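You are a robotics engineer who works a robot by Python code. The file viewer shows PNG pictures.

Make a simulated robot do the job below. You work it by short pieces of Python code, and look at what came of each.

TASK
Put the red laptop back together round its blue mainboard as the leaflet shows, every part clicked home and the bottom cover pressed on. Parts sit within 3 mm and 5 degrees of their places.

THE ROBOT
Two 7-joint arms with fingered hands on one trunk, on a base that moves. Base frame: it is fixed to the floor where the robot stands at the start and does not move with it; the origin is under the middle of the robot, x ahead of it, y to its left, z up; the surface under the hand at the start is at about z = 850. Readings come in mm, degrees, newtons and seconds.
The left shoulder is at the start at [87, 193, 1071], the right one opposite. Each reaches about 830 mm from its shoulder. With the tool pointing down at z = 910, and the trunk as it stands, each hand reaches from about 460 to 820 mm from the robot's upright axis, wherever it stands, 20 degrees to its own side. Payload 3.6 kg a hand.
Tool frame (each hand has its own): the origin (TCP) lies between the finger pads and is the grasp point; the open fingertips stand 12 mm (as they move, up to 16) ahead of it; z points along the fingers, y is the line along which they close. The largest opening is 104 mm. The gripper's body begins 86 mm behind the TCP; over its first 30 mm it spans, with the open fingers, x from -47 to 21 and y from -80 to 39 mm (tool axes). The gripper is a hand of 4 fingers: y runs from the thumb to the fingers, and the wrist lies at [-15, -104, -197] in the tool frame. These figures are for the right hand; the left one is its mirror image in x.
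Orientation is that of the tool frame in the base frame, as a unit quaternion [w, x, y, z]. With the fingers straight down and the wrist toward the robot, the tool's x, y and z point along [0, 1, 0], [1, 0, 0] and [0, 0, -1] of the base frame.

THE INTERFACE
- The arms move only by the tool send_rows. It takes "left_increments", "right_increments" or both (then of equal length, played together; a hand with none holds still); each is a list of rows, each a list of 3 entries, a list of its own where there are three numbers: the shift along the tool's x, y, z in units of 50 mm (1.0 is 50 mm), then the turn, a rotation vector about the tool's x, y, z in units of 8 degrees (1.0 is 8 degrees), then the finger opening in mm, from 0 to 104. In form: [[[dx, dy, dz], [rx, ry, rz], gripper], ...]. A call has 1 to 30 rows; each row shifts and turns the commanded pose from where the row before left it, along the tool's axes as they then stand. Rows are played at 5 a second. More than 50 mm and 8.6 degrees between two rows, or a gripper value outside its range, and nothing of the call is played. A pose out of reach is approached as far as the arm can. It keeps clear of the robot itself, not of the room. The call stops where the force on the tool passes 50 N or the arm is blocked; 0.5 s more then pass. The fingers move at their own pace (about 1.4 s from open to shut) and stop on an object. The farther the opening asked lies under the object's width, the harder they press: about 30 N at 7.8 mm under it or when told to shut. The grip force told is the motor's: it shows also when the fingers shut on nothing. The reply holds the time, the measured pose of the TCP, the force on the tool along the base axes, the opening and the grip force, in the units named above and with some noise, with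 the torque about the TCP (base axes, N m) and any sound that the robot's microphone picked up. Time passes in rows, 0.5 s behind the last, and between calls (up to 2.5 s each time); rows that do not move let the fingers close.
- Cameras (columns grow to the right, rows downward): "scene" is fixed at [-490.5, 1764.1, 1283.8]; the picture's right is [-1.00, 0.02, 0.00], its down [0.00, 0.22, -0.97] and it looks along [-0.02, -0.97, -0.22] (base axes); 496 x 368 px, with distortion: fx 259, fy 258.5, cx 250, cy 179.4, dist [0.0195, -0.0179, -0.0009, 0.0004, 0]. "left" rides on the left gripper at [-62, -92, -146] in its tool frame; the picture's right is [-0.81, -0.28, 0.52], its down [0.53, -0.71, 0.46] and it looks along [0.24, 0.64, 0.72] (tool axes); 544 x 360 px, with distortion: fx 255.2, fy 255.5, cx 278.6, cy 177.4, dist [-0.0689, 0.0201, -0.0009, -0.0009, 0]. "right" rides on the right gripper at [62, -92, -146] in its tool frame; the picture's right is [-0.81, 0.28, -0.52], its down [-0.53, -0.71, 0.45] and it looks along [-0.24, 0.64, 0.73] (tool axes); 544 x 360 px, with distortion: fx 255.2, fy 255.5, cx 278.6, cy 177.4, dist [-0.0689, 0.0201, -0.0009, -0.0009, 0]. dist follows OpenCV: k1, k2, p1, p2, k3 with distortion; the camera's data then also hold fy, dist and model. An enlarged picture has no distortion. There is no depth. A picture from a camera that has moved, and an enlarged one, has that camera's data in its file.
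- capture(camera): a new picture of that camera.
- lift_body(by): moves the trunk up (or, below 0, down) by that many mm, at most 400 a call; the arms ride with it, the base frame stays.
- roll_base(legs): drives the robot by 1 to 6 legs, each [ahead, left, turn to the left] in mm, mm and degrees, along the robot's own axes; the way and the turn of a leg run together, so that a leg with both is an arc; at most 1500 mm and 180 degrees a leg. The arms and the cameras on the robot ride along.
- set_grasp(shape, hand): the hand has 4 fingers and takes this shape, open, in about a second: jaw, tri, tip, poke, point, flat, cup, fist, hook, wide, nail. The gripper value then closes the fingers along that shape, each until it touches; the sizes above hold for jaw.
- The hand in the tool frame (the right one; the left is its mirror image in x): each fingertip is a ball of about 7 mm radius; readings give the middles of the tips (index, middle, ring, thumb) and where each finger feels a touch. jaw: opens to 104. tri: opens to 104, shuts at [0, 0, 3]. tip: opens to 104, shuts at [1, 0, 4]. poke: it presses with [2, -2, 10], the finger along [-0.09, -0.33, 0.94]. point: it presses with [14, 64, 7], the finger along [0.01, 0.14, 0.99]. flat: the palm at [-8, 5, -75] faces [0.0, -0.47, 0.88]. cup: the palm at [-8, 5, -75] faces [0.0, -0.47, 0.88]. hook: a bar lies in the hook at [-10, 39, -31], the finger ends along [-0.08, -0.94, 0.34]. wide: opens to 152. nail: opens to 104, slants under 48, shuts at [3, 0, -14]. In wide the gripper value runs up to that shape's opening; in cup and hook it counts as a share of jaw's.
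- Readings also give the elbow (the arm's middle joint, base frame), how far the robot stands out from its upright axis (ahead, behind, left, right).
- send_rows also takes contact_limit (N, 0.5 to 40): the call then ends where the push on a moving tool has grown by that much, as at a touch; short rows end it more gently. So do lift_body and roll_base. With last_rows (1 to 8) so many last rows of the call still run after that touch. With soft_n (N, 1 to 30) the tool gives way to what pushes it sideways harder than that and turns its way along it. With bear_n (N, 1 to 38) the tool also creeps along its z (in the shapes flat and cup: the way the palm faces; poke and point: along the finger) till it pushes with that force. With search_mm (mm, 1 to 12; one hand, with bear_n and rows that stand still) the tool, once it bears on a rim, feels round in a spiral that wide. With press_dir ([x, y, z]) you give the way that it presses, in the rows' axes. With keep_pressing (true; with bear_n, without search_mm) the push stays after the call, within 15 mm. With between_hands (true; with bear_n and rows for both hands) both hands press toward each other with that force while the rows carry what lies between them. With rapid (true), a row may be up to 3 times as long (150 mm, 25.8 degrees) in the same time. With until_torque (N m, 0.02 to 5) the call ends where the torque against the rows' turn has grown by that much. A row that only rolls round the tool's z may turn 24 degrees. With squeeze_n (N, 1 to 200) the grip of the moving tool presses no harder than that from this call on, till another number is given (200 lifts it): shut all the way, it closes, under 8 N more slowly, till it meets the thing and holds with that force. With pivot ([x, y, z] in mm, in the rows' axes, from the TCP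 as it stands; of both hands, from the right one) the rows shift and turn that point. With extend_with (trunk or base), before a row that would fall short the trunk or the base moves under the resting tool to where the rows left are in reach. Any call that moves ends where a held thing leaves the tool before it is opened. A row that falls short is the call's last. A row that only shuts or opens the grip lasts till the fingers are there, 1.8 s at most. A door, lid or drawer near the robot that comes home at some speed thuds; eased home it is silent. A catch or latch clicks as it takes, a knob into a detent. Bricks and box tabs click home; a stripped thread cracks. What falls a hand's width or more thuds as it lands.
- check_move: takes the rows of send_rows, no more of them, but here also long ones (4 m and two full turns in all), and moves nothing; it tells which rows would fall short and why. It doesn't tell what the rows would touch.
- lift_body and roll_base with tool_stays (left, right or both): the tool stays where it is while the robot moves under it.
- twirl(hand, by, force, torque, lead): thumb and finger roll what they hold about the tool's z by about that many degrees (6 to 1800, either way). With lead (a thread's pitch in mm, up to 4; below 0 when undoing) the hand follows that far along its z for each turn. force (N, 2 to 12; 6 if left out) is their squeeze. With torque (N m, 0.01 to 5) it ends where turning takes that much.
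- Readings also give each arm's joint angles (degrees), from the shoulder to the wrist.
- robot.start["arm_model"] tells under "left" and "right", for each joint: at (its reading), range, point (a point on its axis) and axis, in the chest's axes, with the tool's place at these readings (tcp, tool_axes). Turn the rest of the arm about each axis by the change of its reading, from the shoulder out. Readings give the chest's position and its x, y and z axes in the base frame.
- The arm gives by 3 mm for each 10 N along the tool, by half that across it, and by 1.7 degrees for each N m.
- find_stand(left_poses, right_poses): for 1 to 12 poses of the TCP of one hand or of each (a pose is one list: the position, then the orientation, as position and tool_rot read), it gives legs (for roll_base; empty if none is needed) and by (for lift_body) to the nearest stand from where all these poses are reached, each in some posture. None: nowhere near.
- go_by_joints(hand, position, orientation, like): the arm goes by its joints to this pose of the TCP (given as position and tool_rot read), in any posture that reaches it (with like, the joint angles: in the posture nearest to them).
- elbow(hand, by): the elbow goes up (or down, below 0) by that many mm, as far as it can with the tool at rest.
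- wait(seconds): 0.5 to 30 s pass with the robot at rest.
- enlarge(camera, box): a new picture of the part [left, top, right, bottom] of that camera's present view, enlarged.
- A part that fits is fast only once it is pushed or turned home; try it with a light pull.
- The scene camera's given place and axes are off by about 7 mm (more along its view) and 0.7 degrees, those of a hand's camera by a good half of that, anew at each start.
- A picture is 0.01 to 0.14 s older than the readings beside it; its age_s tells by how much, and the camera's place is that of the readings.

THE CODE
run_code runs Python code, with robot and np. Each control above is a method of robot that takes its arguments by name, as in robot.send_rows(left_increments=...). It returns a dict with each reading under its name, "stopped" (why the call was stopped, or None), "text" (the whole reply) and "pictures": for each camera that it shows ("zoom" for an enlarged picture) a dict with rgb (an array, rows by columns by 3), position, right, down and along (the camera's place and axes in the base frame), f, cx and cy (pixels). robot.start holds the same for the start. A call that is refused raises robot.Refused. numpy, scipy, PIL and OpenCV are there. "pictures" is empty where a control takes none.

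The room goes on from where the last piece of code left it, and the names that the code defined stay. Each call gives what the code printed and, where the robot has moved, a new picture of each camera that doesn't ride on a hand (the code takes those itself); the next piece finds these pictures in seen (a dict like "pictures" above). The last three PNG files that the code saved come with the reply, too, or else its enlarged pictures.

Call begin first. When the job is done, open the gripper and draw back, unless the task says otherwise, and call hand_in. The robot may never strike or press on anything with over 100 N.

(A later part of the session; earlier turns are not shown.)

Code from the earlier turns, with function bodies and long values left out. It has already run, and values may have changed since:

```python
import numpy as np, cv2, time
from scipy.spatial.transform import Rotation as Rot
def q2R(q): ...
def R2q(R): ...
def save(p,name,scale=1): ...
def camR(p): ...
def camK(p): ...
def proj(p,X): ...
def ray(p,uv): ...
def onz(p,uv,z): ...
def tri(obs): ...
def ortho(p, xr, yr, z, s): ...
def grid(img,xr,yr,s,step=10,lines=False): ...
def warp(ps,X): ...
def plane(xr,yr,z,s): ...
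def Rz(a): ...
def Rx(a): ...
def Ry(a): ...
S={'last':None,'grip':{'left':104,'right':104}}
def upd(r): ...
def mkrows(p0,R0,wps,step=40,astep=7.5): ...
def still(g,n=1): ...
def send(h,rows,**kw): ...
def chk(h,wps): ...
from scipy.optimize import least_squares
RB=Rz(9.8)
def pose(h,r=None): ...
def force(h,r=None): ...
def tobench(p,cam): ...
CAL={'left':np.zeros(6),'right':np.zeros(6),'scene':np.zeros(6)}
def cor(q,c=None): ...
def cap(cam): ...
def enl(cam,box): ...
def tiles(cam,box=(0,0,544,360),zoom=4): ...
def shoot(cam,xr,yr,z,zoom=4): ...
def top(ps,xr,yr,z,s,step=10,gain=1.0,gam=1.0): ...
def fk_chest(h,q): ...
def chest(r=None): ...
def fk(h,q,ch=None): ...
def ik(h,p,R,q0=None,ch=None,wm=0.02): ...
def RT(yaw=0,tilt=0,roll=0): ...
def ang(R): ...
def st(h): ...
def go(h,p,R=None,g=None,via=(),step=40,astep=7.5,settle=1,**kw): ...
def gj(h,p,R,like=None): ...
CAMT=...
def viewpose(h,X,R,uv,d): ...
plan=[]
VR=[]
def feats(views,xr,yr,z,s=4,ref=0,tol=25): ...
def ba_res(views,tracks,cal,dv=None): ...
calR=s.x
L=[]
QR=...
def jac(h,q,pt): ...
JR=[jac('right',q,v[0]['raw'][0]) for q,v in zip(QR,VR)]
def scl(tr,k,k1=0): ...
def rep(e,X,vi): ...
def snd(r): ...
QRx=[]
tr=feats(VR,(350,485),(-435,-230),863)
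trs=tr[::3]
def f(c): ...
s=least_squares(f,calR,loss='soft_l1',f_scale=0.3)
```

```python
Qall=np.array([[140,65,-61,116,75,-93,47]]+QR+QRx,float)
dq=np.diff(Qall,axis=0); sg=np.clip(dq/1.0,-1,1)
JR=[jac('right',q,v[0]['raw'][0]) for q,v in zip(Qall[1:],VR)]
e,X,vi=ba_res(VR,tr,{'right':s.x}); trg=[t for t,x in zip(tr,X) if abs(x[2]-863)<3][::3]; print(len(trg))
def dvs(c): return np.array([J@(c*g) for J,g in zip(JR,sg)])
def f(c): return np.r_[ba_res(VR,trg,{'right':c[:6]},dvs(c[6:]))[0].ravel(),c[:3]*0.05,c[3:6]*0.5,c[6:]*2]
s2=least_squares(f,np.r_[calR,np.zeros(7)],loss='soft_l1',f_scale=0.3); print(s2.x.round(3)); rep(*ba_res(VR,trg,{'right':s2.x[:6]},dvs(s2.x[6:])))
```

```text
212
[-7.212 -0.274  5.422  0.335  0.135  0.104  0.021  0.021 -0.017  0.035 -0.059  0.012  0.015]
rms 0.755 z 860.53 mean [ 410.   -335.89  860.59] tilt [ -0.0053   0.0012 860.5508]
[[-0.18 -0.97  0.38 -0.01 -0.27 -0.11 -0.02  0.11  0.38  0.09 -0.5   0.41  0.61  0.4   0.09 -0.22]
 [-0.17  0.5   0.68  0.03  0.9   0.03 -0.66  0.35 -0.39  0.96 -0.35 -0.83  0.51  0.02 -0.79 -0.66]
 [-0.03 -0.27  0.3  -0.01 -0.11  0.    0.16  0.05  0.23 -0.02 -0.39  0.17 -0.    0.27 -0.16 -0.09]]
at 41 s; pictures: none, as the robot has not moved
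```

```python
def T4(p,R): T=np.eye(4); T[:3,:3]=R; T[:3,3]=p; return T
def orth(M): U,_,Vt=np.linalg.svd(M); return U@Vt
TC={h:T4(CAMT[h][0],orth(CAMT[h][1]).T) for h in CAMT}
# precise camera mount from present readings
pp=cap('right'); Tt=T4(*pose('right')); print((np.linalg.inv(Tt)@T4(pp['raw'][0],pp['raw'][1].T)).round(4))
TCr=np.linalg.inv(Tt)@T4(pp['raw'][0],pp['raw'][1].T)
Tm=[T4(v[0]['raw'][0],v[0]['raw'][1].T)@np.linalg.inv(TCr) for v in VR]
seq=list(range(9))+[0,4,0,5,4,1,0]
Tg=[T4(*plan[k]) for k in seq]
for k in range(16):
    D=Tm[k]@np.linalg.inv(Tg[k]); print(k,(Tm[k][:3,3]-Tg[k][:3,3]).round(2),np.degrees(Rot.from_matrix(D[:3,:3]).as_rotvec()).round(2))
Tc=[Tm[0]]
for k in range(1,16): Tc.append(Tc[-1]@np.linalg.inv(Tm[k-1])@Tg[k])
print('meas - cmd if cmd persists')
for k in range(16):
    D=Tm[k]@np.linalg.inv(Tc[k]); print(k,(Tm[k][:3,3]-Tc[k][:3,3]).round(2),np.degrees(Rot.from_matrix(D[:3,:3]).as_rotvec()).round(2))
```

```text
[[  -0.8106   -0.5314   -0.2459   62.7078]
 [   0.2725   -0.7141    0.6448  -92.0825]
 [  -0.5183    0.4557    0.7237 -147.3857]
 [   0.        0.        0.        1.    ]]
0 [ 1.05 -1.72 -1.12] [0.01 0.03 0.62]
1 [ 0.03 -0.68 -0.21] [-0.17 -0.12  0.1 ]
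2 [-1.14 -1.32 -2.21] [ 0.05  0.47 -0.06]
3 [ 0.56 -0.57 -0.37] [-0.08 -0.35 -0.03]
4 [ 0.71 -0.41 -0.75] [-0.12  0.29  0.51]
5 [-0.91 -0.78 -2.33] [0.13 0.31 0.06]
6 [-1.06  0.68 -1.79] [ 0.01 -0.14  0.14]
7 [-0.26  0.63 -0.86] [0.26 0.15 0.07]
8 [ 1.03 -1.37  2.02] [-0.15  0.23  0.44]
9 [-0.94  0.37 -1.6 ] [ 0.17  0.04 -0.16]
10 [ 0.14 -1.01  0.34] [ 0.01 -0.26  0.15]
11 [-1.69  1.43 -0.89] [0.27 0.09 0.4 ]
12 [-0.92  0.25  0.41] [-0.04  0.12  0.22]
13 [-0.15 -0.98 -1.  ] [-0.06  0.04  0.51]
14 [-1.    1.68 -1.51] [0.19 0.09 0.16]
15 [-0.15 -0.9   0.14] [0.09 0.07 0.02]
meas - cmd if cmd persists
0 [0. 0. 0.] [-0. -0. -0.]
1 [ 0.03 -0.68 -0.21] [-0.17 -0.12  0.1 ]
2 [-1.2  -1.88 -2.41] [-0.12  0.35  0.04]
3 [-0.51 -2.48 -2.14] [-0.21  0.    0.01]
4 [ 0.18 -2.87 -3.05] [-0.32  0.29  0.52]
5 [-1.07 -3.69 -5.57] [-0.19  0.6   0.58]
6 [-1.93 -2.88 -7.42] [-0.18  0.46  0.72]
7 [-2.03 -3.37 -7.53] [0.07 0.62 0.79]
8 [-0.13 -4.4  -5.85] [-0.08  0.84  1.24]
9 [-2.85 -2.31 -8.75] [0.09 0.88 1.08]
10 [-1.85 -3.98 -7.94] [0.1  0.62 1.24]
11 [-4.38 -1.78 -9.15] [0.36 0.71 1.64]
12 [-5.19 -2.13 -8.51] [0.33 0.83 1.86]
13 [-4.22 -3.57 -9.5 ] [0.26 0.88 2.37]
14 [ -5.92  -0.35 -11.5 ] [0.45 0.96 2.53]
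15 [ -6.78  -1.22 -11.25] [0.54 1.03 2.55]
at 41 s; pictures: none, as the robot has not moved
```

```python
def tobench(p,cam):
    q=dict(p); q['cam']=cam
    for k in ('position','right','down','along'): q[k]=RB.T@np.asarray(p[k],float)
    q['raw']=(q['position'].copy(),camR(q)); q['rd']={k:v for k,v in S['last'].items() if k not in('pictures','text')}; return q
V2=[]; cmd=[]
pc,Rc=pose('right')
for k in (1,2,3,0,4,5,6,7,8,0,1,0):
    p,R=plan[k]; r=send('right',mkrows(pc,Rc,[(p,R,104)])+still(104,3)); pc,Rc=p,R
    v=shoot('right',(355,480),(-430,-235),863,4); V2.append(v); cmd.append(T4(p,R))
    pm,Rm=pose('right'); D=np.linalg.inv(T4(pm,Rm))@T4(v[0]['raw'][0],v[0]['raw'][1].T)
    pf,Rf,_=fk('right',r['right_joint angles'])
    print(k,'meas-cmd',(pm-p).round(1),np.degrees(Rot.from_matrix(Rm@R.T).as_rotvec()).round(2),'cam',D[:3,3].round(1),np.degrees(Rot.from_matrix(D[:3,:3]@TC['right'][:3,:3].T).as_rotvec()).round(2),'fk-meas',(pf-pm).round(1),np.degrees(Rot.from_matrix(Rf@Rm.T).as_rotvec()).round(2))
save(np.zeros((8,8,3)),'x.png')
```

```text
1 meas-cmd [-0.4  0.7  0.7] [-0.22 -0.13  0.17] cam [  61.2  -94.1 -146.1] [-0.01  0.1   0.05] fk-meas [ 1.1 -1.9 -1.7] [ 0.1  -0.09 -0.07]
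2 meas-cmd [-0.2  0.4  0.5] [-0.27 -0.17 -0.07] cam [  61.4  -92.  -146. ] [-0.17  0.04 -0.14] fk-meas [ 1.1  0.8 -0.6] [ 0.03 -0.02  0.12]
3 meas-cmd [ 1.7 -1.3  1.1] [-0.19 -0.01 -0.01] cam [  63.3  -92.9 -144.4] [ 0.02 -0.05 -0.03] fk-meas [-1.9  1.  -1.1] [-0.16  0.05 -0.01]
0 meas-cmd [ 0.7  0.2 -1.7] [-0.09 -0.07  0.02] cam [  62.7  -94.9 -148. ] [-0.17  0.05 -0.05] fk-meas [0.7 0.6 0.3] [ 0.17 -0.01  0.01]
4 meas-cmd [-0.7  0.1  0.2] [-0.22 -0.1  -0.2 ] cam [  63.6  -90.8 -146.2] [-0.09  0.   -0.09] fk-meas [ 1.5  0.3 -1.5] [-0.03  0.07  0.12]
5 meas-cmd [ 0.4  0.2 -1. ] [ 0.04 -0.11 -0.12] cam [  63.1  -93.1 -145.7] [-0.05 -0.17  0.  ] fk-meas [-0.1  0.8  1.5] [-0.13  0.04  0.05]
6 meas-cmd [ 0.2  0.4 -0.7] [-0.21 -0.14  0.  ] cam [  62.5  -91.4 -147.8] [-0.03 -0.08 -0.04] fk-meas [-0.4  0.   0.3] [-0.05  0.12 -0.06]
7 meas-cmd [ 1.1 -0.5 -1.6] [-0.16 -0.02  0.02] cam [  62.2  -93.9 -147. ] [-0.09  0.01 -0.03] fk-meas [-0.3  0.6  0.2] [0.02 0.07 0.13]
8 meas-cmd [ 0.5  0.9 -0.2] [-0.29 -0.1  -0.13] cam [  62.1  -91.5 -146.7] [ 0.11  0.01 -0.02] fk-meas [-0.2 -0.2 -0.1] [ 0.05  0.13 -0.17]
0 meas-cmd [-0.1  0.5  0.4] [-0.07  0.09  0.02] cam [  62.5  -91.6 -144.7] [-0.13 -0.01 -0.05] fk-meas [ 0.6 -0.9 -1.8] [-0.05  0.1   0.04]
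1 meas-cmd [ 0.9  0.5 -0.8] [ 0.    0.   -0.08] cam [  63.5  -92.9 -148.1] [-0.03 -0.04 -0.07] fk-meas [-0.9 -0.2 -0.3] [-0.03  0.1   0.05]
0 meas-cmd [0.9 0.2 0.6] [ 0.16 -0.01  0.02] cam [  63.1  -94.  -146.3] [-0.07 -0.04  0.02] fk-meas [-0.9 -0.   0.1] [ 0.02 -0.03 -0.06]
at 62 s; pictures: scene, x.png
```

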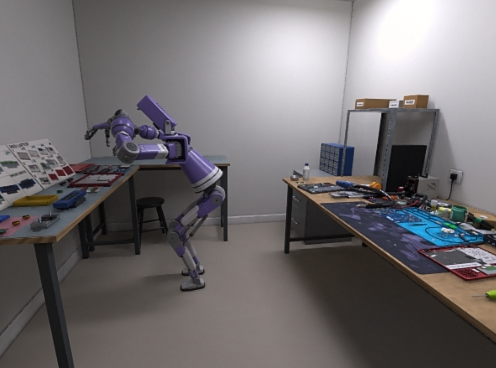

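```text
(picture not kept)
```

```python
# mean mount over the views
Ds=[np.linalg.inv(T4(*pose('right',v[0]['rd'])))@T4(v[0]['raw'][0],v[0]['raw'][1].T) for v in V2]
print(np.mean([D[:3,3] for D in Ds],0), Rot.from_matrix([D[:3,:3] for D in Ds]).mean().as_matrix().T.round(4))
tr2=feats(V2,(350,485),(-435,-230),863)
e,X,vi=ba_res(V2,tr2,CAL); tr2=[t for t,x in zip(tr2,X) if abs(x[2]-863)<3][::2]; print(len(tr2))
def fake(Ts,h='right'):
    out=[]
    for T in Ts:
        C=T@TC[h]; out.append([{'cam':h,'raw':(C[:3,3],C[:3,:3].T)}])
    return out
def fit(Ts):
    vs=fake(Ts)
    def f(c): return np.r_[ba_res(vs,tr2,{'right':c})[0].ravel(),c[:3]*0.05,c[3:]*0.5]
    s=least_squares(f,calR,loss='soft_l1',f_scale=0.3); print(s.x.round(2)); rep(*ba_res(vs,tr2,{'right':s.x})); return s.x
print('cmd'); c1=fit(cmd)
print('tool reading'); c2=fit([T4(*pose('right',v[0]['rd'])) for v in V2])
print('cam reading'); c3=fit([T4(v[0]['raw'][0],v[0]['raw'][1].T)@np.linalg.inv(TC['right']) for v in V2])
print('fk'); c4=fit([T4(*fk('right',v[0]['rd']['right_joint angles'],chest(v[0]['rd']))[:2]) for v in V2])
```

```text
[  62.60346905  -92.76061241 -146.42837367] [[-0.8105  0.275  -0.5172]
 [-0.5327 -0.7132  0.4556]
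 [-0.2436  0.6447  0.7246]]
289
cmd
[-6.75 -1.53  5.65  0.46  0.1   0.07]
rms 0.58 z 864.1 mean [ 410.84 -332.91  864.13] tilt [ -0.0057   0.0033 864.0916]
[[-0.35  0.57 -0.15  0.1  -0.01 -0.15 -0.27  0.45  0.34 -0.66  0.24  0.02]
 [-0.12  0.01 -0.46  0.08 -0.67 -0.13 -0.3   0.04  0.04  0.02  0.68  0.51]
 [-0.16  0.05 -0.24  0.02 -0.1  -0.    0.08  0.18  0.24 -0.25  0.29  0.03]]
tool reading
[-6.78  0.3   5.87  0.17  0.31  0.33]
rms 0.603 z 860.91 mean [ 411.24 -332.6   860.97] tilt [ -0.0044   0.0028 860.9372]
[[ 0.13  0.89 -0.89  0.24 -0.09 -0.01 -0.01  0.34  0.28 -0.11  0.01 -0.55]
 [-0.62  0.28  0.18  0.36  0.01 -0.3  -0.24 -0.1  -0.11  0.01  0.33  0.29]
 [-0.12  0.16 -0.22  0.11 -0.09  0.07  0.08  0.16  0.2  -0.09  0.12 -0.2 ]]
cam reading
[-6.27 -2.75  3.06  0.42 -0.07  0.68]
rms 0.884 z 863.86 mean [ 411.19 -332.68  863.75] tilt [ -0.0009  -0.008  863.7585]
[[ 0.35 -0.22  0.02  0.99 -0.72  0.5   0.01 -0.36  0.31 -1.06 -0.12  0.32]
 [ 0.95 -0.57  0.42  0.06 -0.86 -0.53  0.87 -0.   -0.52  0.04 -0.53  0.13]
 [ 0.4  -0.26  0.21  0.29 -0.58  0.26 -0.23 -0.13  0.24 -0.35 -0.22  0.09]]
fk
[-7.61  0.81  4.17 -0.09 -0.18 -0.07]
rms 0.786 z 863.32 mean [ 411.68 -332.81  863.28] tilt [  0.0044   0.0051 863.2942]
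[[-0.74  0.16  0.21 -0.58 -0.02 -0.2   0.23  0.14  0.02  0.04  0.94  0.01]
 [ 0.99 -0.69 -0.42 -0.73 -0.49 -0.54  0.15  0.05 -0.12  0.66  0.14  0.05]
 [-0.03 -0.28 -0.14 -0.15 -0.03  0.03 -0.02  0.06 -0.01  0.01  0.45 -0.02]]
at 62 s; pictures: none, as the robot has not moved
```

```python
lib7 = r'''
def T4(p,R): T=np.eye(4); T[:3,:3]=R; T[:3,3]=p; return T
def orth(M): U,_,Vt=np.linalg.svd(M); return U@Vt
def Tmix(Ts,w):
    w=np.array(w,float)/np.sum(w)
    return T4(sum(T[:3,3]*x for T,x in zip(Ts,w)),Rot.from_matrix([T[:3,:3] for T in Ts]).mean(weights=w).as_matrix())
CMD={'left':None,'right':None}; CN={'left':0,'right':0}
def Tmeas(h,r=None):
    r=r or S['last']; Tm=T4(*pose(h,r)); return Tmix([Tm,T4(*fk(h,r[h+'_joint angles'],chest(r))[:2])],[3,1])
def resync(h=None):
    for k in ([h] if h else ['left','right']): CMD[k]=Tmeas(k); CN[k]=1
def cpose(h): return CMD[h][:3,3].copy(),CMD[h][:3,:3].copy()
def applyrows(T,rows):
    T=T.copy()
    for d,w,g in rows: T=T@T4(np.array(d)*50,Rot.from_rotvec(np.radians(np.array(w)*8)).as_matrix())
    return T
def track(h,rows,r,kw):
    CMD[h]=applyrows(CMD[h],rows); Tm=Tmeas(h,r); dev=np.linalg.norm(Tm[:3,3]-CMD[h][:3,3]); F=np.linalg.norm(force(h,r))
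    if r['stopped'] or any(k in kw for k in ('bear_n','soft_n')): resync(h); return
    if F<2.5:
        if dev>5: print('  ! off command by',(Tm[:3,3]-CMD[h][:3,3]).round(1)); resync(h); return
        if np.linalg.norm(rows[-1][0])+np.linalg.norm(rows[-1][1])==0 and sum(np.linalg.norm(x[0])+np.linalg.norm(x[1]) for x in rows)>0.02:
            CMD[h]=Tmix([CMD[h],Tm],[CN[h],1]); CN[h]=min(CN[h]+1,6)
def send(h,rows,**kw):
    r=None
    for i in range(0,len(rows),30):
        rr=rows[i:i+30]
        r=upd(robot.send_rows(**{h+'_increments':rr},**kw))
        S['grip'][h]=rr[-1][2]
        ex=snd(r)
        if ex: print('  ['+h+']',' | '.join(ex))
        track(h,rr,r,kw)
        if r['stopped']: break
    return r
def go(h,p,R=None,g=None,via=(),step=40,astep=7.5,settle=2,**kw):
    p0,R0=cpose(h); R=R0 if R is None else R; g=S['grip'][h] if g is None else g
    wps=[(v[0],v[1],g) for v in via]+[(p,R,g)]
    return send(h,mkrows(p0,R0,wps,step,astep)+still(g,settle),**kw)
def rel(h,d,**kw): return go(h,cpose(h)[0]+np.array(d,float),**kw)
def tobench(p,cam):
    q=dict(p); q['cam']=cam
    for k in ('position','right','down','along'): q[k]=RB.T@np.asarray(p[k],float)
    q['raw']=(q['position'].copy(),camR(q))
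    if cam!='scene':
        q['rd']={k:v for k,v in S['last'].items() if k not in('pictures','text')}
        Ts=[T4(q['raw'][0],q['raw'][1].T)@np.linalg.inv(TC[cam]),Tmeas(cam)]; w=[1,2.5]
        if CMD[cam] is not None and np.linalg.norm(force(cam))<2.5 and np.linalg.norm(CMD[cam][:3,3]-Ts[1][:3,3])<3.5: Ts.append(CMD[cam]); w.append(min(CN[cam]-1,4)*0.8+1e-3)
        q['T']=Tmix(Ts,w); C=q['T']@TC[cam]; q['raw']=(C[:3,3],C[:3,:3].T)
    return q
def gj(h,p,R,like=None):
    kw={} if like is None else {'like':[float(v) for v in like]}
    r=upd(robot.go_by_joints(hand=h,position=[float(v) for v in RB@np.array(p,float)],orientation=R2q(RB@R),**kw))
    print(snd(r)); resync(h); st(h); return r
def shape(h,s):
    r=upd(robot.set_grasp(shape=s,hand=h)); S['grip'][h]=152 if s=='wide' else 104; print(snd(r),r[h+'_opening'],r[h+'_fingertips']); return r
def basepose(r=None):
    x,y,a=(r or S['last'])['robot x, y, heading']; return (RB.T@np.array([x,y,0]))[:2],a-9.8
def base_to(X,Y,a=0,**kw):
    b,a0=basepose(); d=Rz(-a0)[:2,:2]@(np.array([X,Y])-b)
    legs=[[float(d[0]),float(d[1]),0]]+([[0,0,float(a-a0)]] if abs(a-a0)>1.5 else [])
    r=upd(robot.roll_base(legs=legs,**kw)); resync(); print(snd(r),basepose()); return r
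def fullba(views,tracks,h,c0,sp=0.45,sr=0.06):
    n=len(views)
    def f(x):
        dv=x[6:].reshape(n,6)
        # dv: errors of the tool pose about the TCP
        dd=dv.copy()
        for i,v in enumerate(views): dd[i,:3]+=np.cross(-np.radians(dv[i,3:]),v[0]['raw'][0]-v[0]['T'][:3,3])
        e=ba_res(views,tracks,{h:x[:6]},dd)[0].ravel()/0.25
        e=np.sign(e)*np.sqrt(2*(np.sqrt(1+e*e)-1))
        wv=np.array([v[0].get('w',1) for v in views])[:,None]
        return np.r_[e,(dv[:,:3]*wv/sp).ravel(),(dv[:,3:]*wv/sr).ravel(),x[:3]/5,x[3:6]/0.4]
    s=least_squares(f,np.r_[c0,np.zeros(6*n)],max_nfev=15)
    cov=np.linalg.inv(s.jac.T@s.jac); dv=s.x[6:].reshape(n,6); dd=dv.copy()
    for i,v in enumerate(views): dd[i,:3]+=np.cross(-np.radians(dv[i,3:]),v[0]['raw'][0]-v[0]['T'][:3,3])
    e,X,vi=ba_res(views,tracks,{h:s.x[:6]},dd)
    print('cal',s.x[:6].round(2),'sd',np.sqrt(np.diag(cov)[:6]).round(2),'rms',np.sqrt((e**2).sum(1).mean()).round(3),'dv sd',dv.std(0).round(2),'X',X.mean(0).round(2))
    return s.x[:6],X,dd
'''
open('lib7.py','w').write(lib7); exec(lib7)
# G for the commanded poses of the last series
Tms=[Tmeas('right',v[0]['rd']) for v in V2]
dR=Rot.from_matrix([Tm[:3,:3]@C[:3,:3].T for Tm,C in zip(Tms,cmd)]).mean().as_matrix()
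dt=np.mean([Tm[:3,3]-dR@C[:3,3] for Tm,C in zip(Tms,cmd)],0); G=T4(dt,dR)
for v,C,Tm in zip(V2,cmd,Tms):
    T=Tmix([T4(v[0]['raw'][0],v[0]['raw'][1].T)@np.linalg.inv(TC['right']),Tm,G@C],[1,2.5,3]); Cc=T@TC['right']
    for t in v: t['T']=T; t['raw']=(Cc[:3,3],Cc[:3,:3].T)
for v in VR:
    for t in v: t['T']=T4(v[0]['raw'][0],v[0]['raw'][1].T)@np.linalg.inv(TC['right']); t['w']=0.5
resync(); CMD['right']=G@cmd[-1]; CN['right']=6
VA=V2+VR
tra=feats(VA,(350,485),(-435,-230),863,ref=3)
e,X,vi=ba_res(VA,tra,CAL); tra=[t for t,x in zip(tra,X) if abs(x[2]-863)<3 and len(t)>14]; tra=tra[::max(1,len(tra)//60)]; print(len(tra))
t=time.time(); c,X,dd=fullba(VA,tra,'right',calR); print(time.time()-t)
CAL['right']=c
print(np.linalg.lstsq(np.c_[X[:,0]-417,X[:,1]+334,np.ones(len(X))],X[:,2],rcond=None)[0])
```

```text
68
cal [-6.69 -0.57  5.18  0.28  0.11  0.18] sd [0.5  0.47 0.61 0.08 0.08 0.09] rms 0.059 dv sd [0.43 0.56 0.52 0.03 0.02 0.04] X [ 411.75 -336.01  862.67]
6.843803882598877
[  0.00145151   0.0010934  862.68189026]
at 62 s; pictures: none, as the robot has not moved
```

```python
go('left',[400,260,1100],RT(0,10)); st('left')
def look(h,X,R,uv,d,xr,yr,zoom=4,minz=950):
    p=viewpose(h,X,R,uv,d); q,e,m=ik(h,p,R)
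    print('look',p.round(),'ik',round(e,1),round(m))
    if p[2]<minz or e>3: print('skip'); return None
    r=go(h,p,R,settle=3); return shoot(h,xr,yr,X[2],zoom)
CV=[]
for X,R,uv,d,xr,yr in [([490,-130,853],RT(0,-10),(160,220),330,(360,620),(-220,-30)),([490,40,853],RT(20,-10),(160,220),330,(360,620),(-50,135))]:
    CV.append(look('right',X,R,uv,d,xr,yr))
save(top(CV[0],(355,625),(-225,-25),853,5,10),'o1.png'); save(top(CV[1],(355,625),(-55,140),853,5,10),'o2.png')
```

```text
left p [ 398.8  258.8 1100.3] ytr [-0.  10.2 -0.2] open 103.5 gf 0.0 F [-0.  -0.1  0.8] q [116, 70, -38, 112, 74, -94, 33]
look [ 493. -205. 1017.] ik 0.0 28
look [ 519.  -30. 1017.] ik 0.0 30
at 67 s; pictures: scene, o1.png, o2.png
```

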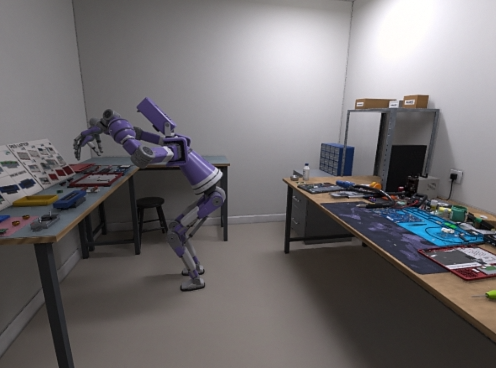

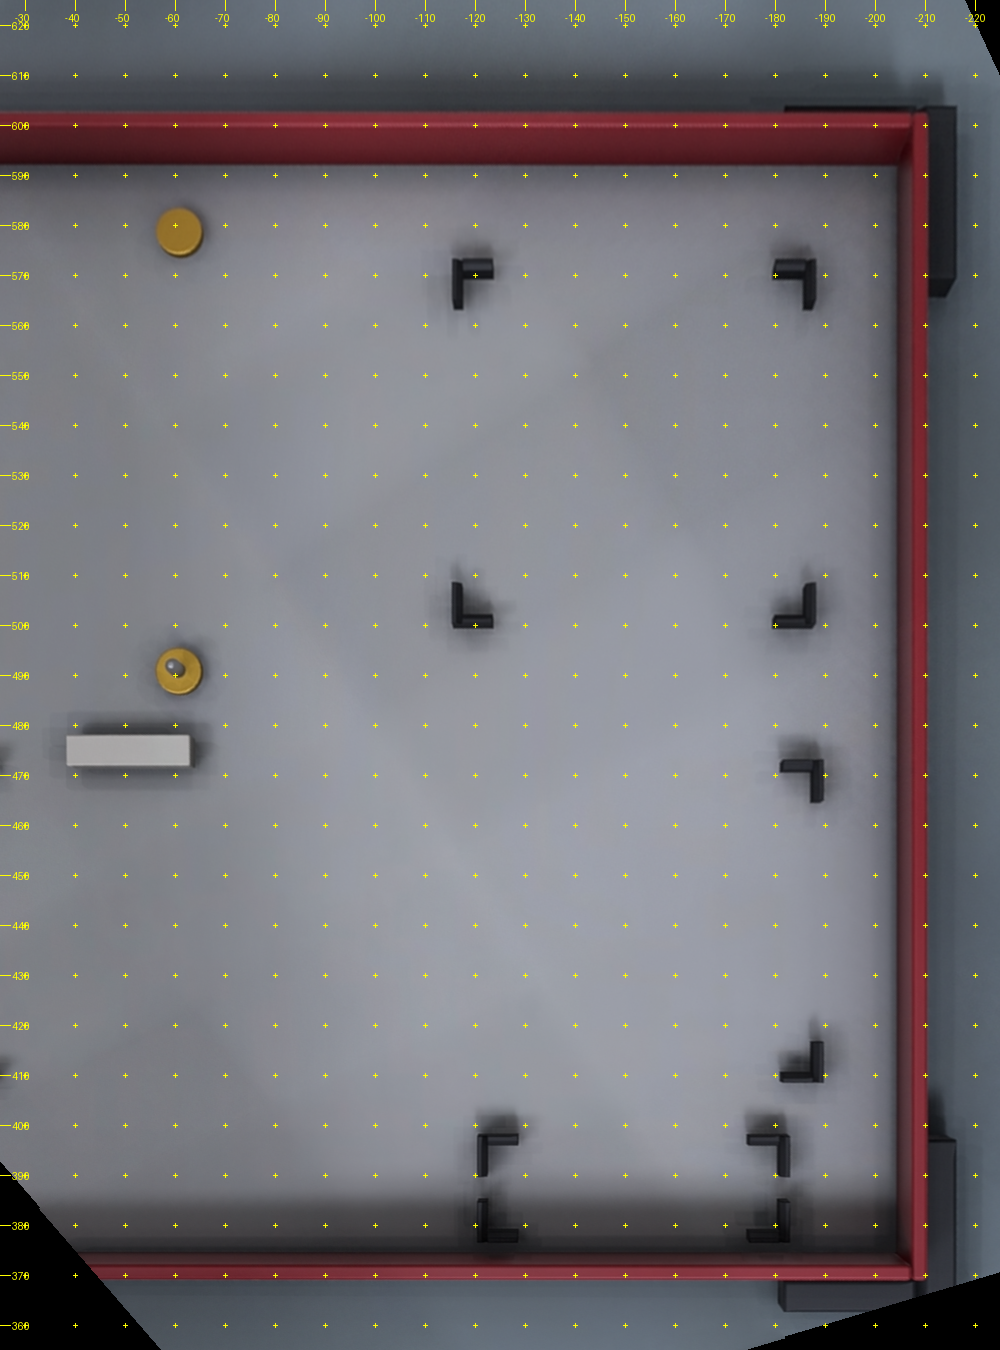

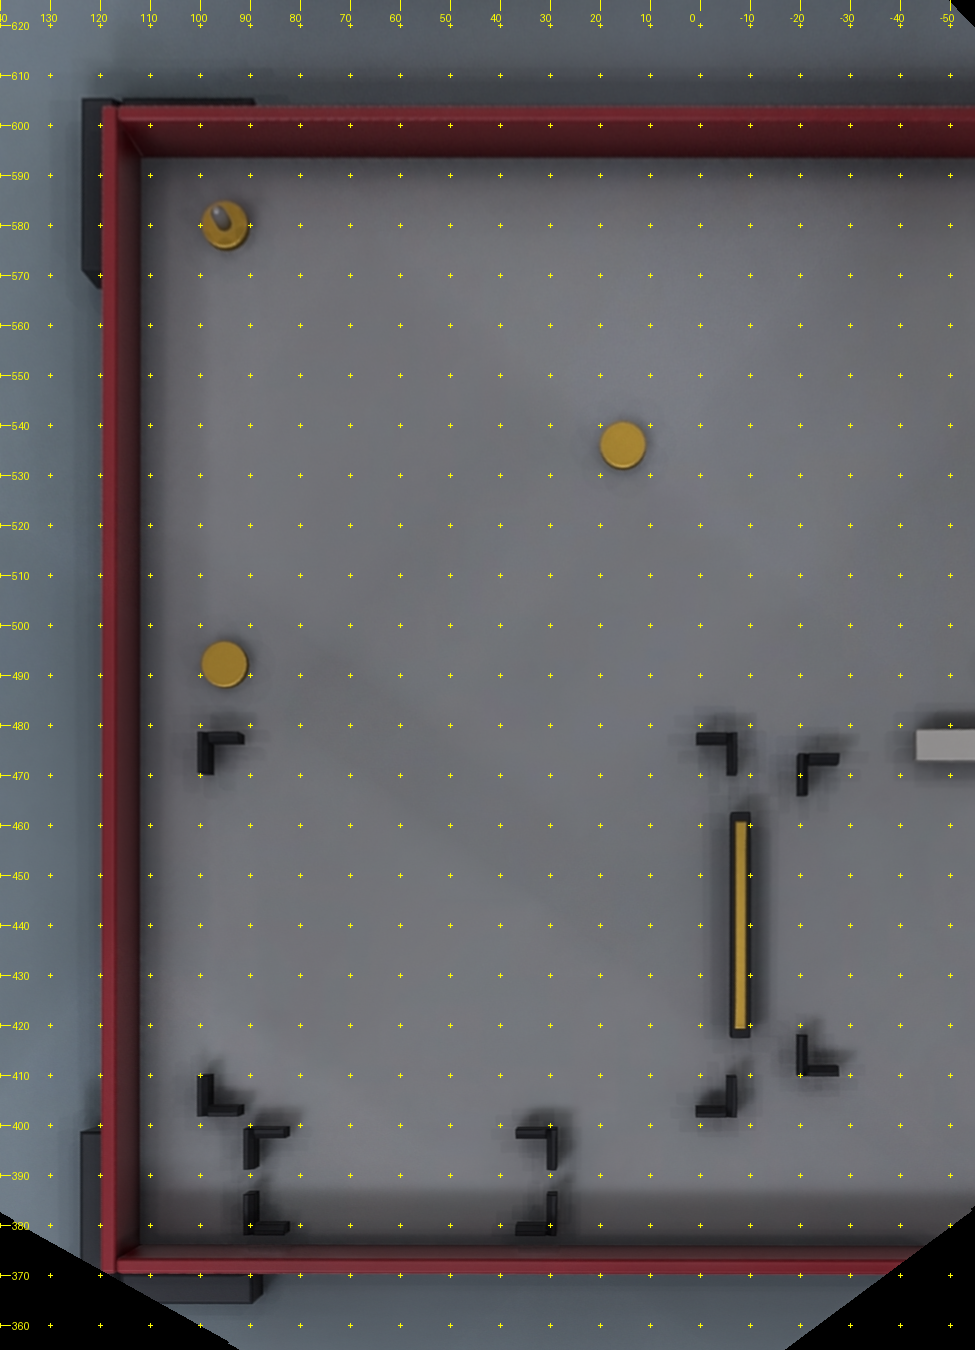

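```python
for X,R,uv,d,xr,yr in [([480,40,857],RT(60,10),(150,150),330,(360,620),(-70,135)),([480,-130,857],RT(60,10),(150,150),330,(360,620),(-220,-30)),([490,-110,857],RT(0,25),(150,170),330,(360,620),(-220,-10)),([490,30,857],RT(-10,20),(110,170),330,(360,620),(-70,135))]:
    CV.append(look('right',X,R,uv,d,xr,yr,minz=925))
for v in CV: print(v and cor(v[0])['position'].round())
save(np.hstack([top(CV[2],(355,625),(-75,140),857,3.2,10),top(CV[3],(355,625),(-225,-25),857,3.2,10)]),'o1.png')
save(np.hstack([top(CV[5],(355,625),(-75,140),857,3.2,10),top(CV[4],(355,625),(-225,-25),857,3.2,10)]),'o2.png')
```

```text
look [ 540. -110.  970.] ik 0.0 47
look [ 540. -280.  970.] ik 0.0 42
look [ 374. -225.  958.] ik 13.1 0
skip
look [378. -99. 978.] ik 0.0 13
[ 429. -138. 1171.]
[ 435.   10. 1169.]
[ 425. -174. 1092.]
[ 426. -344. 1092.]
None
[ 259.  -10. 1078.]
Traceback (most recent call last):
  File "code24", line 6, in <module>
    save(np.hstack([top(CV[5],(355,625),(-75,140),857,3.2,10),top(CV[4],(355,625),(-225,-25),857,3.2,10)]),'o2.png')
                                                              ~~~^^^^^^^^^^^^^^^^^^^^^^^^^^^^^^^^^^^^^^^
TypeError: 'NoneType' object is not iterable
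at 73 s; pictures: scene, o1.png
```

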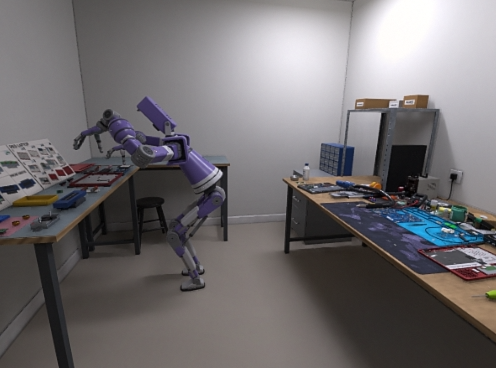

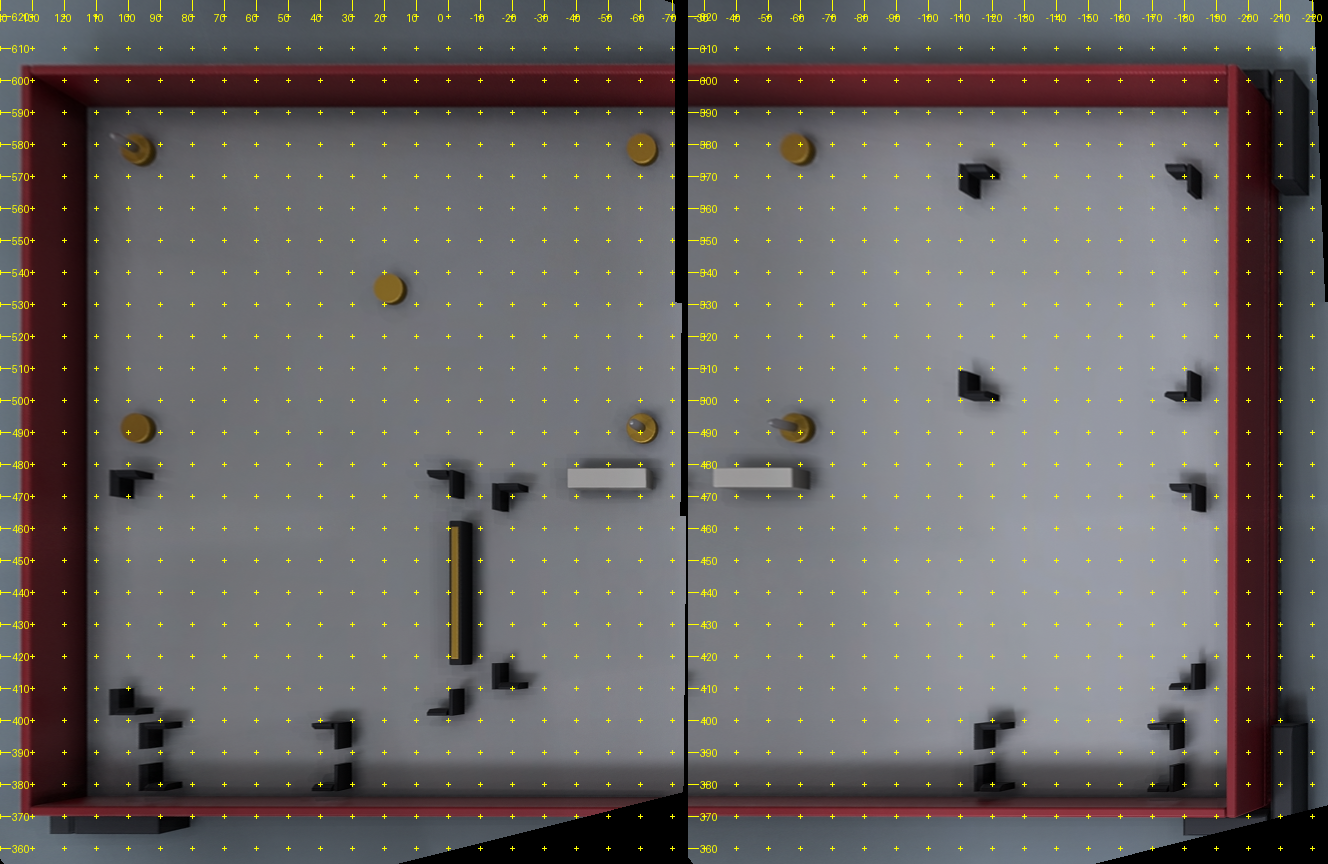

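```python
PV=[]
go('right',[440,-200,1020],RT(0,0))
for X,R,uv,d,xr,yr in [([600,-350,857],RT(0,-5),(160,190),350,(490,730),(-470,-230)),([540,-480,857],RT(-15,-5),(180,230),360,(370,730),(-640,-400)),([560,-470,857],RT(-60,10),(170,190),370,(370,730),(-640,-380)),([600,-340,857],RT(-50,10),(170,150),350,(490,730),(-470,-230))]:
    PV.append(look('right',X,R,uv,d,xr,yr,minz=945))
for v in PV: print(v and cor(v[0])['position'].round())
save(top(PV[0],(490,730),(-470,-230),857,5,10,gam=0.7),'o1.png')
save(top(PV[1],(370,730),(-640,-400),857,4,10,gam=0.7),'o2.png')
```

```text
look [ 554. -446. 1029.] ik 0.0 34
look [ 508. -522. 1049.] ik 0.0 30
look [ 431. -422. 1024.] ik 0.0 7
look [ 434. -317.  979.] ik 0.0 12
[ 476. -380. 1175.]
[ 450. -438. 1197.]
[ 432. -291. 1145.]
[ 412. -187. 1100.]
at 81 s; pictures: scene, o1.png, o2.png
```

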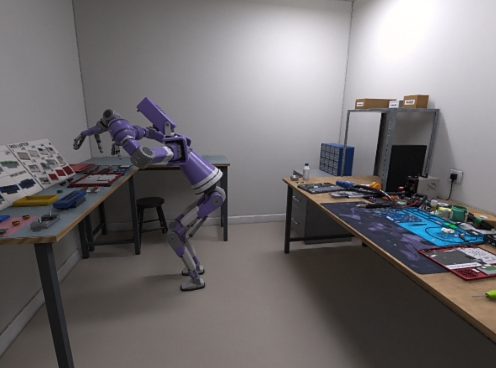

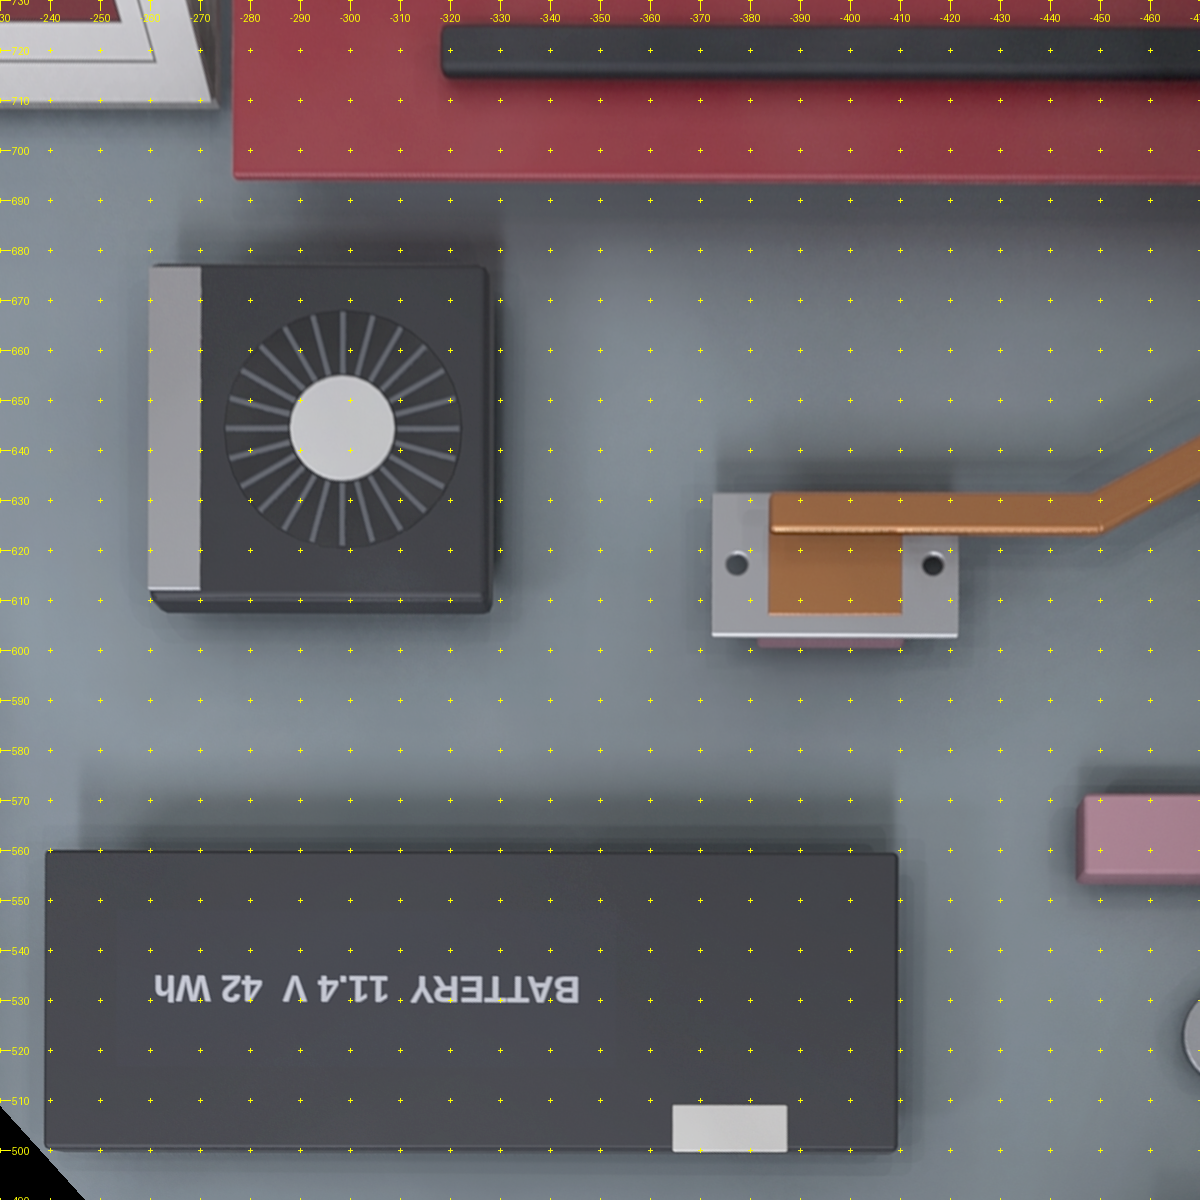

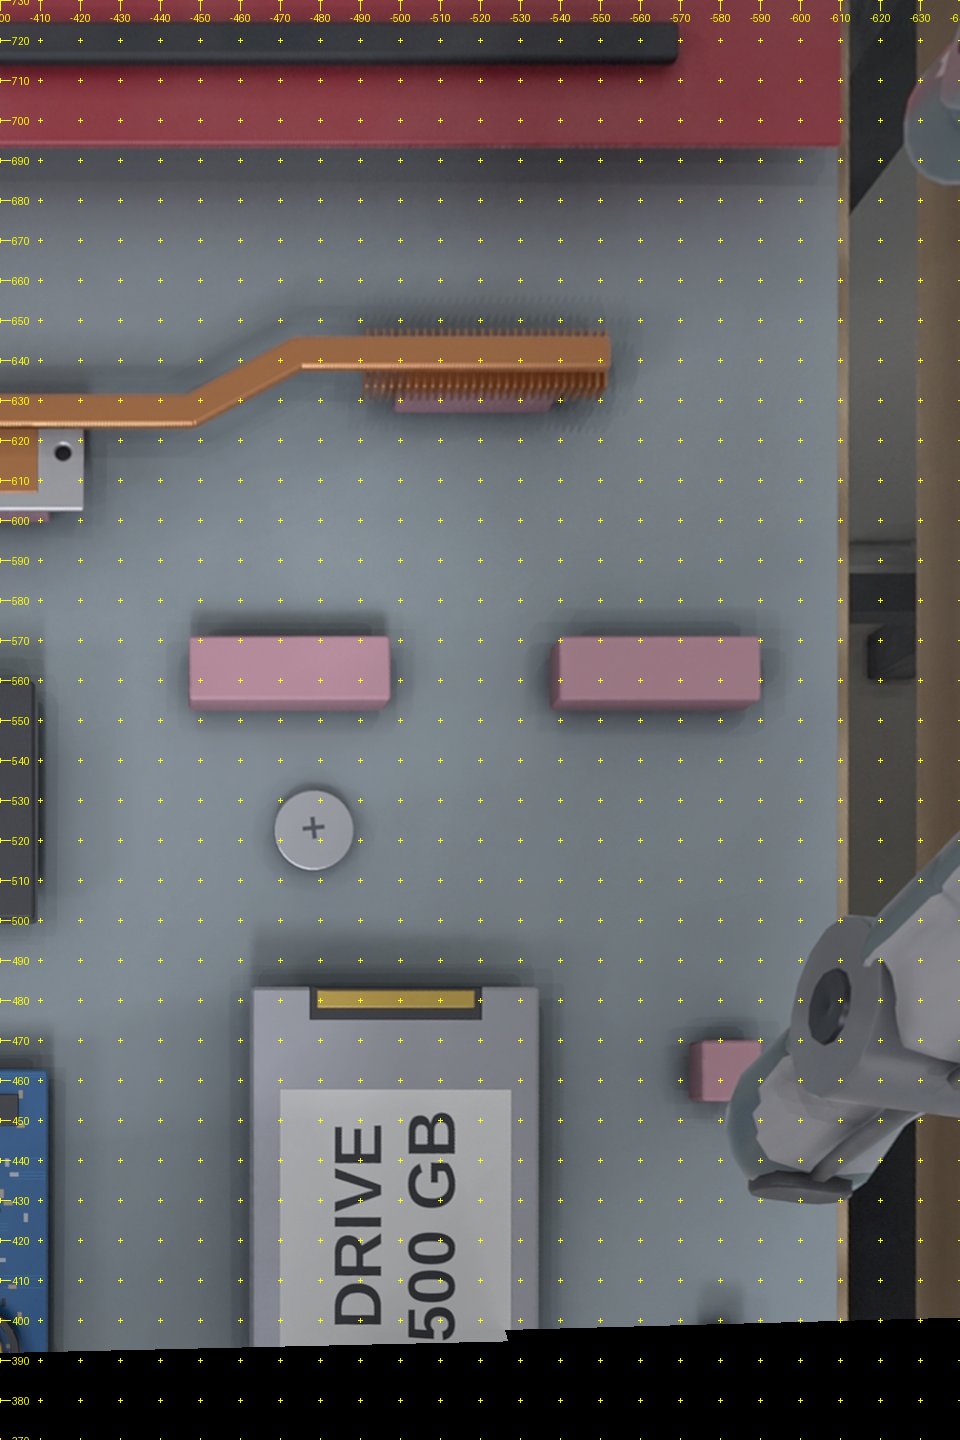

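```python
save(top(PV[3],(490,730),(-470,-230),857,5,10,gam=0.7),'o1.png')
save(top(PV[2],(370,730),(-640,-400),857,4,10,gam=0.7),'o2.png')
for v in PV: print(v and cor(v[0])['position'].round(1))
```

```text
[ 476.4 -379.5 1174.8]
[ 450.1 -438.1 1196.7]
[ 431.6 -290.8 1145.2]
[ 411.9 -187.4 1100.2]
at 81 s; pictures: o1.png, o2.png
```

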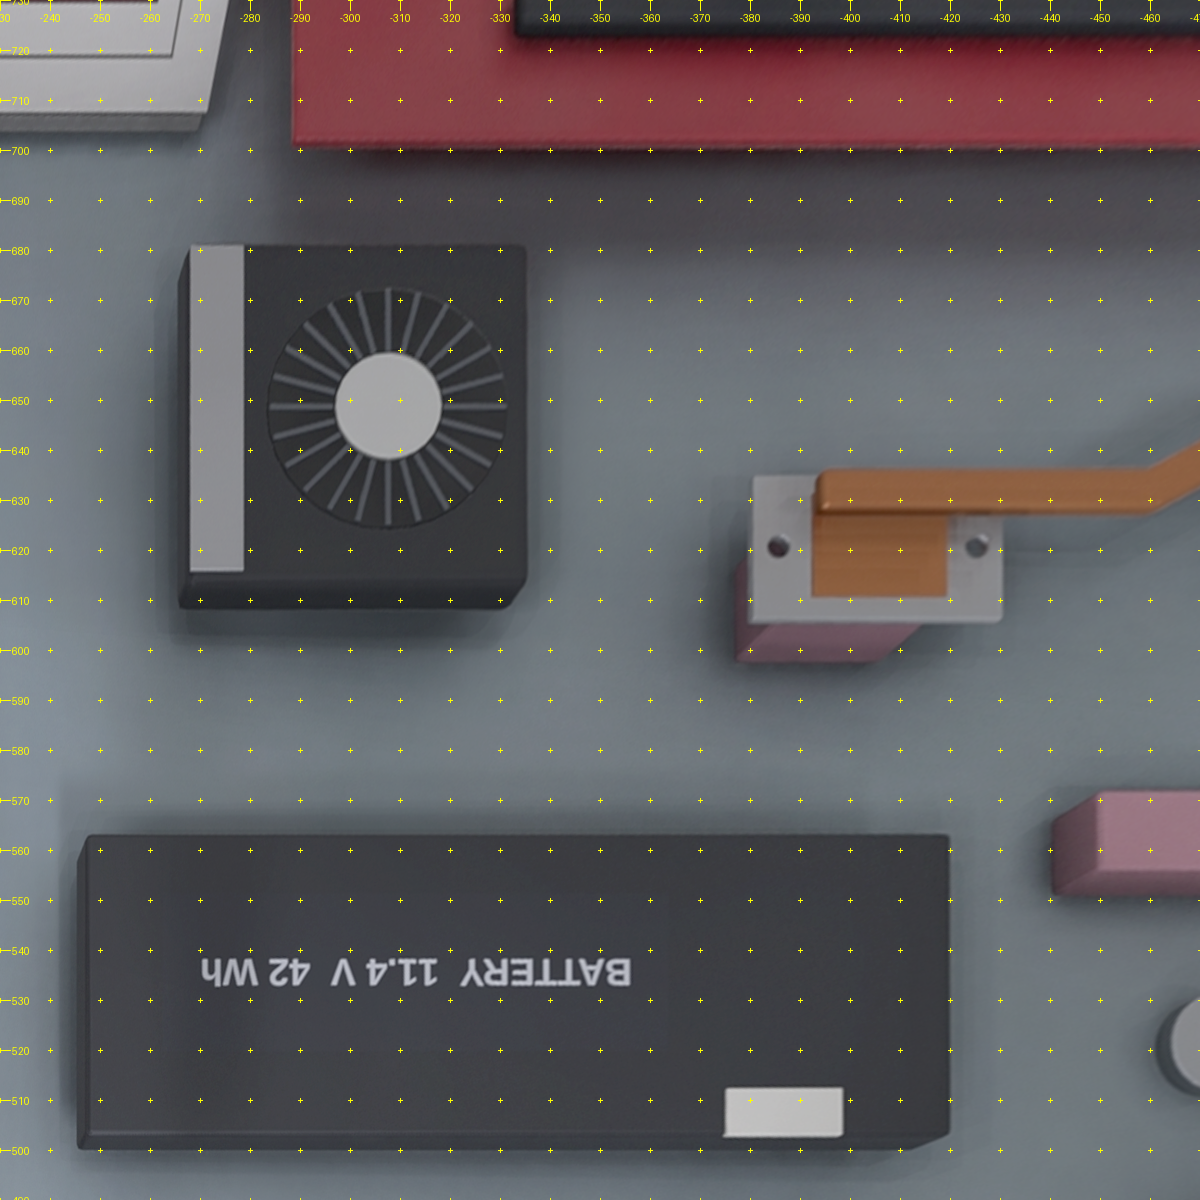

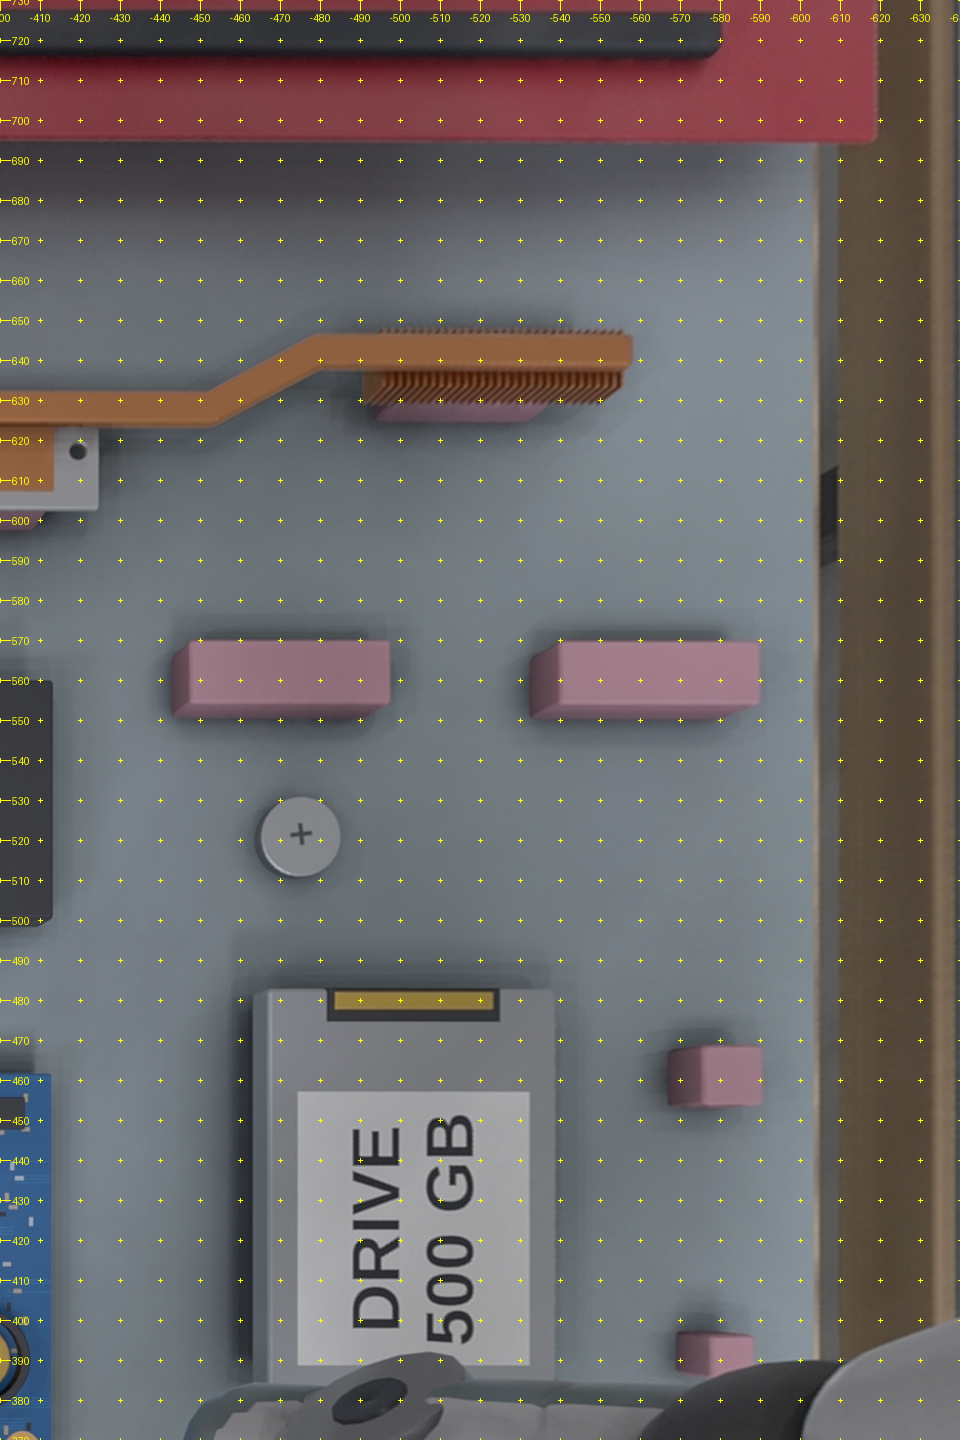

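```python
def tri2(*obs):
    A=np.zeros((3,3)); b=np.zeros(3); rays=[]
    for v,P in obs:
        o=cor(v[0])['position']; d=np.array(P,float)-o; d/=np.linalg.norm(d); M=np.eye(3)-np.outer(d,d); A+=M; b+=M@o; rays.append((o,d))
    X=np.linalg.solve(A,b); return X.round(1),round(max(np.linalg.norm(np.cross(X-o,d)) for o,d in rays),2)
def t03(a,b): 
    f=lambda u:(730-u[1]/5,-230-u[0]/5,857); return tri2((PV[0],f(a)),(PV[3],f(b)))
def t12(a,b): 
    f=lambda u:(730-u[1]/4,-400-u[0]/4,857); return tri2((PV[1],f(a)),(PV[2],f(b)))
print('fan hub',t03((342.5,428),(388,405)))
print('fan strip far-left',t03((149,267),(190,245)),'near',t03((148,589),(190,571)))
print('bat conn',t03((673,1105),(725,1088)),t03((787,1151),(843,1136)))
print('bat corners',t03((45,851),(88,835)),t03((897,854),(950,835)))
print('hp plate',t03((712,493),(753,476)),t03((958,635),(1002,619)),'holes',t03((737,563),(779,546)),t03((933,564),(977,545)))
print('cover corner',t03((233,175),(292,142)),t12((838,143),(877,138)))
print('coin',t12((314,829),(301,835)))
print('drive',t12((310,1019),(327,1021)),t12((482,1019),(500,1021)),t12((280,1090),(298,1092)))
print('foam',t12((191,637),(191,641)),t12((760,637),(759,642)),'foam bottom',t12((191,710),(172,717)))
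print('pipe end',t12((610,337),(632,335)))
```

```text
fan hub (array([ 637.8, -301.7,  868.8]), np.float64(0.3))
fan strip far-left (array([ 669.2, -264.2,  868.1]), np.float64(0.37)) near (array([ 606.9, -264.1,  868.2]), np.float64(0.48))
bat conn (array([ 507.5, -365.3,  869.5]), np.float64(0.25)) (array([ 498.4, -387.2,  869.9]), np.float64(0.46))
bat corners (array([ 556.2, -244.5,  868.8]), np.float64(0.52)) (array([ 555.8, -408.4,  869.1]), np.float64(0.29))
hp plate (array([ 626.3, -372.8,  866.8]), np.float64(0.37)) (array([ 598.7, -420.4,  866.9]), np.float64(0.38)) holes (array([ 612.6, -377.6,  867. ]), np.float64(0.35)) (array([ 612.5, -415.5,  867.1]), np.float64(0.19))
cover corner (array([ 683.9, -281.9,  872.4]), np.float64(0.47)) (array([ 682.1, -601.6,  872.7]), np.float64(0.75))
coin (array([ 523.7, -479.3,  850.6]), np.float64(0.43))
drive (array([ 474.2, -476.7,  864.6]), np.float64(0.54)) (array([ 474.1, -518.7,  864.7]), np.float64(0.54)) (array([ 456.8, -469.3,  865.1]), np.float64(0.52))
foam (array([ 570.4, -447.9,  856.8]), np.float64(0.46)) (array([ 570.3, -590.3,  856.5]), np.float64(0.57)) foam bottom (array([ 555.1, -448.1,  847.3]), np.float64(0.32))
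pipe end (array([ 639.8, -549.4,  866.3]), np.float64(0.47))
at 81 s; pictures: none, as the robot has not moved
```

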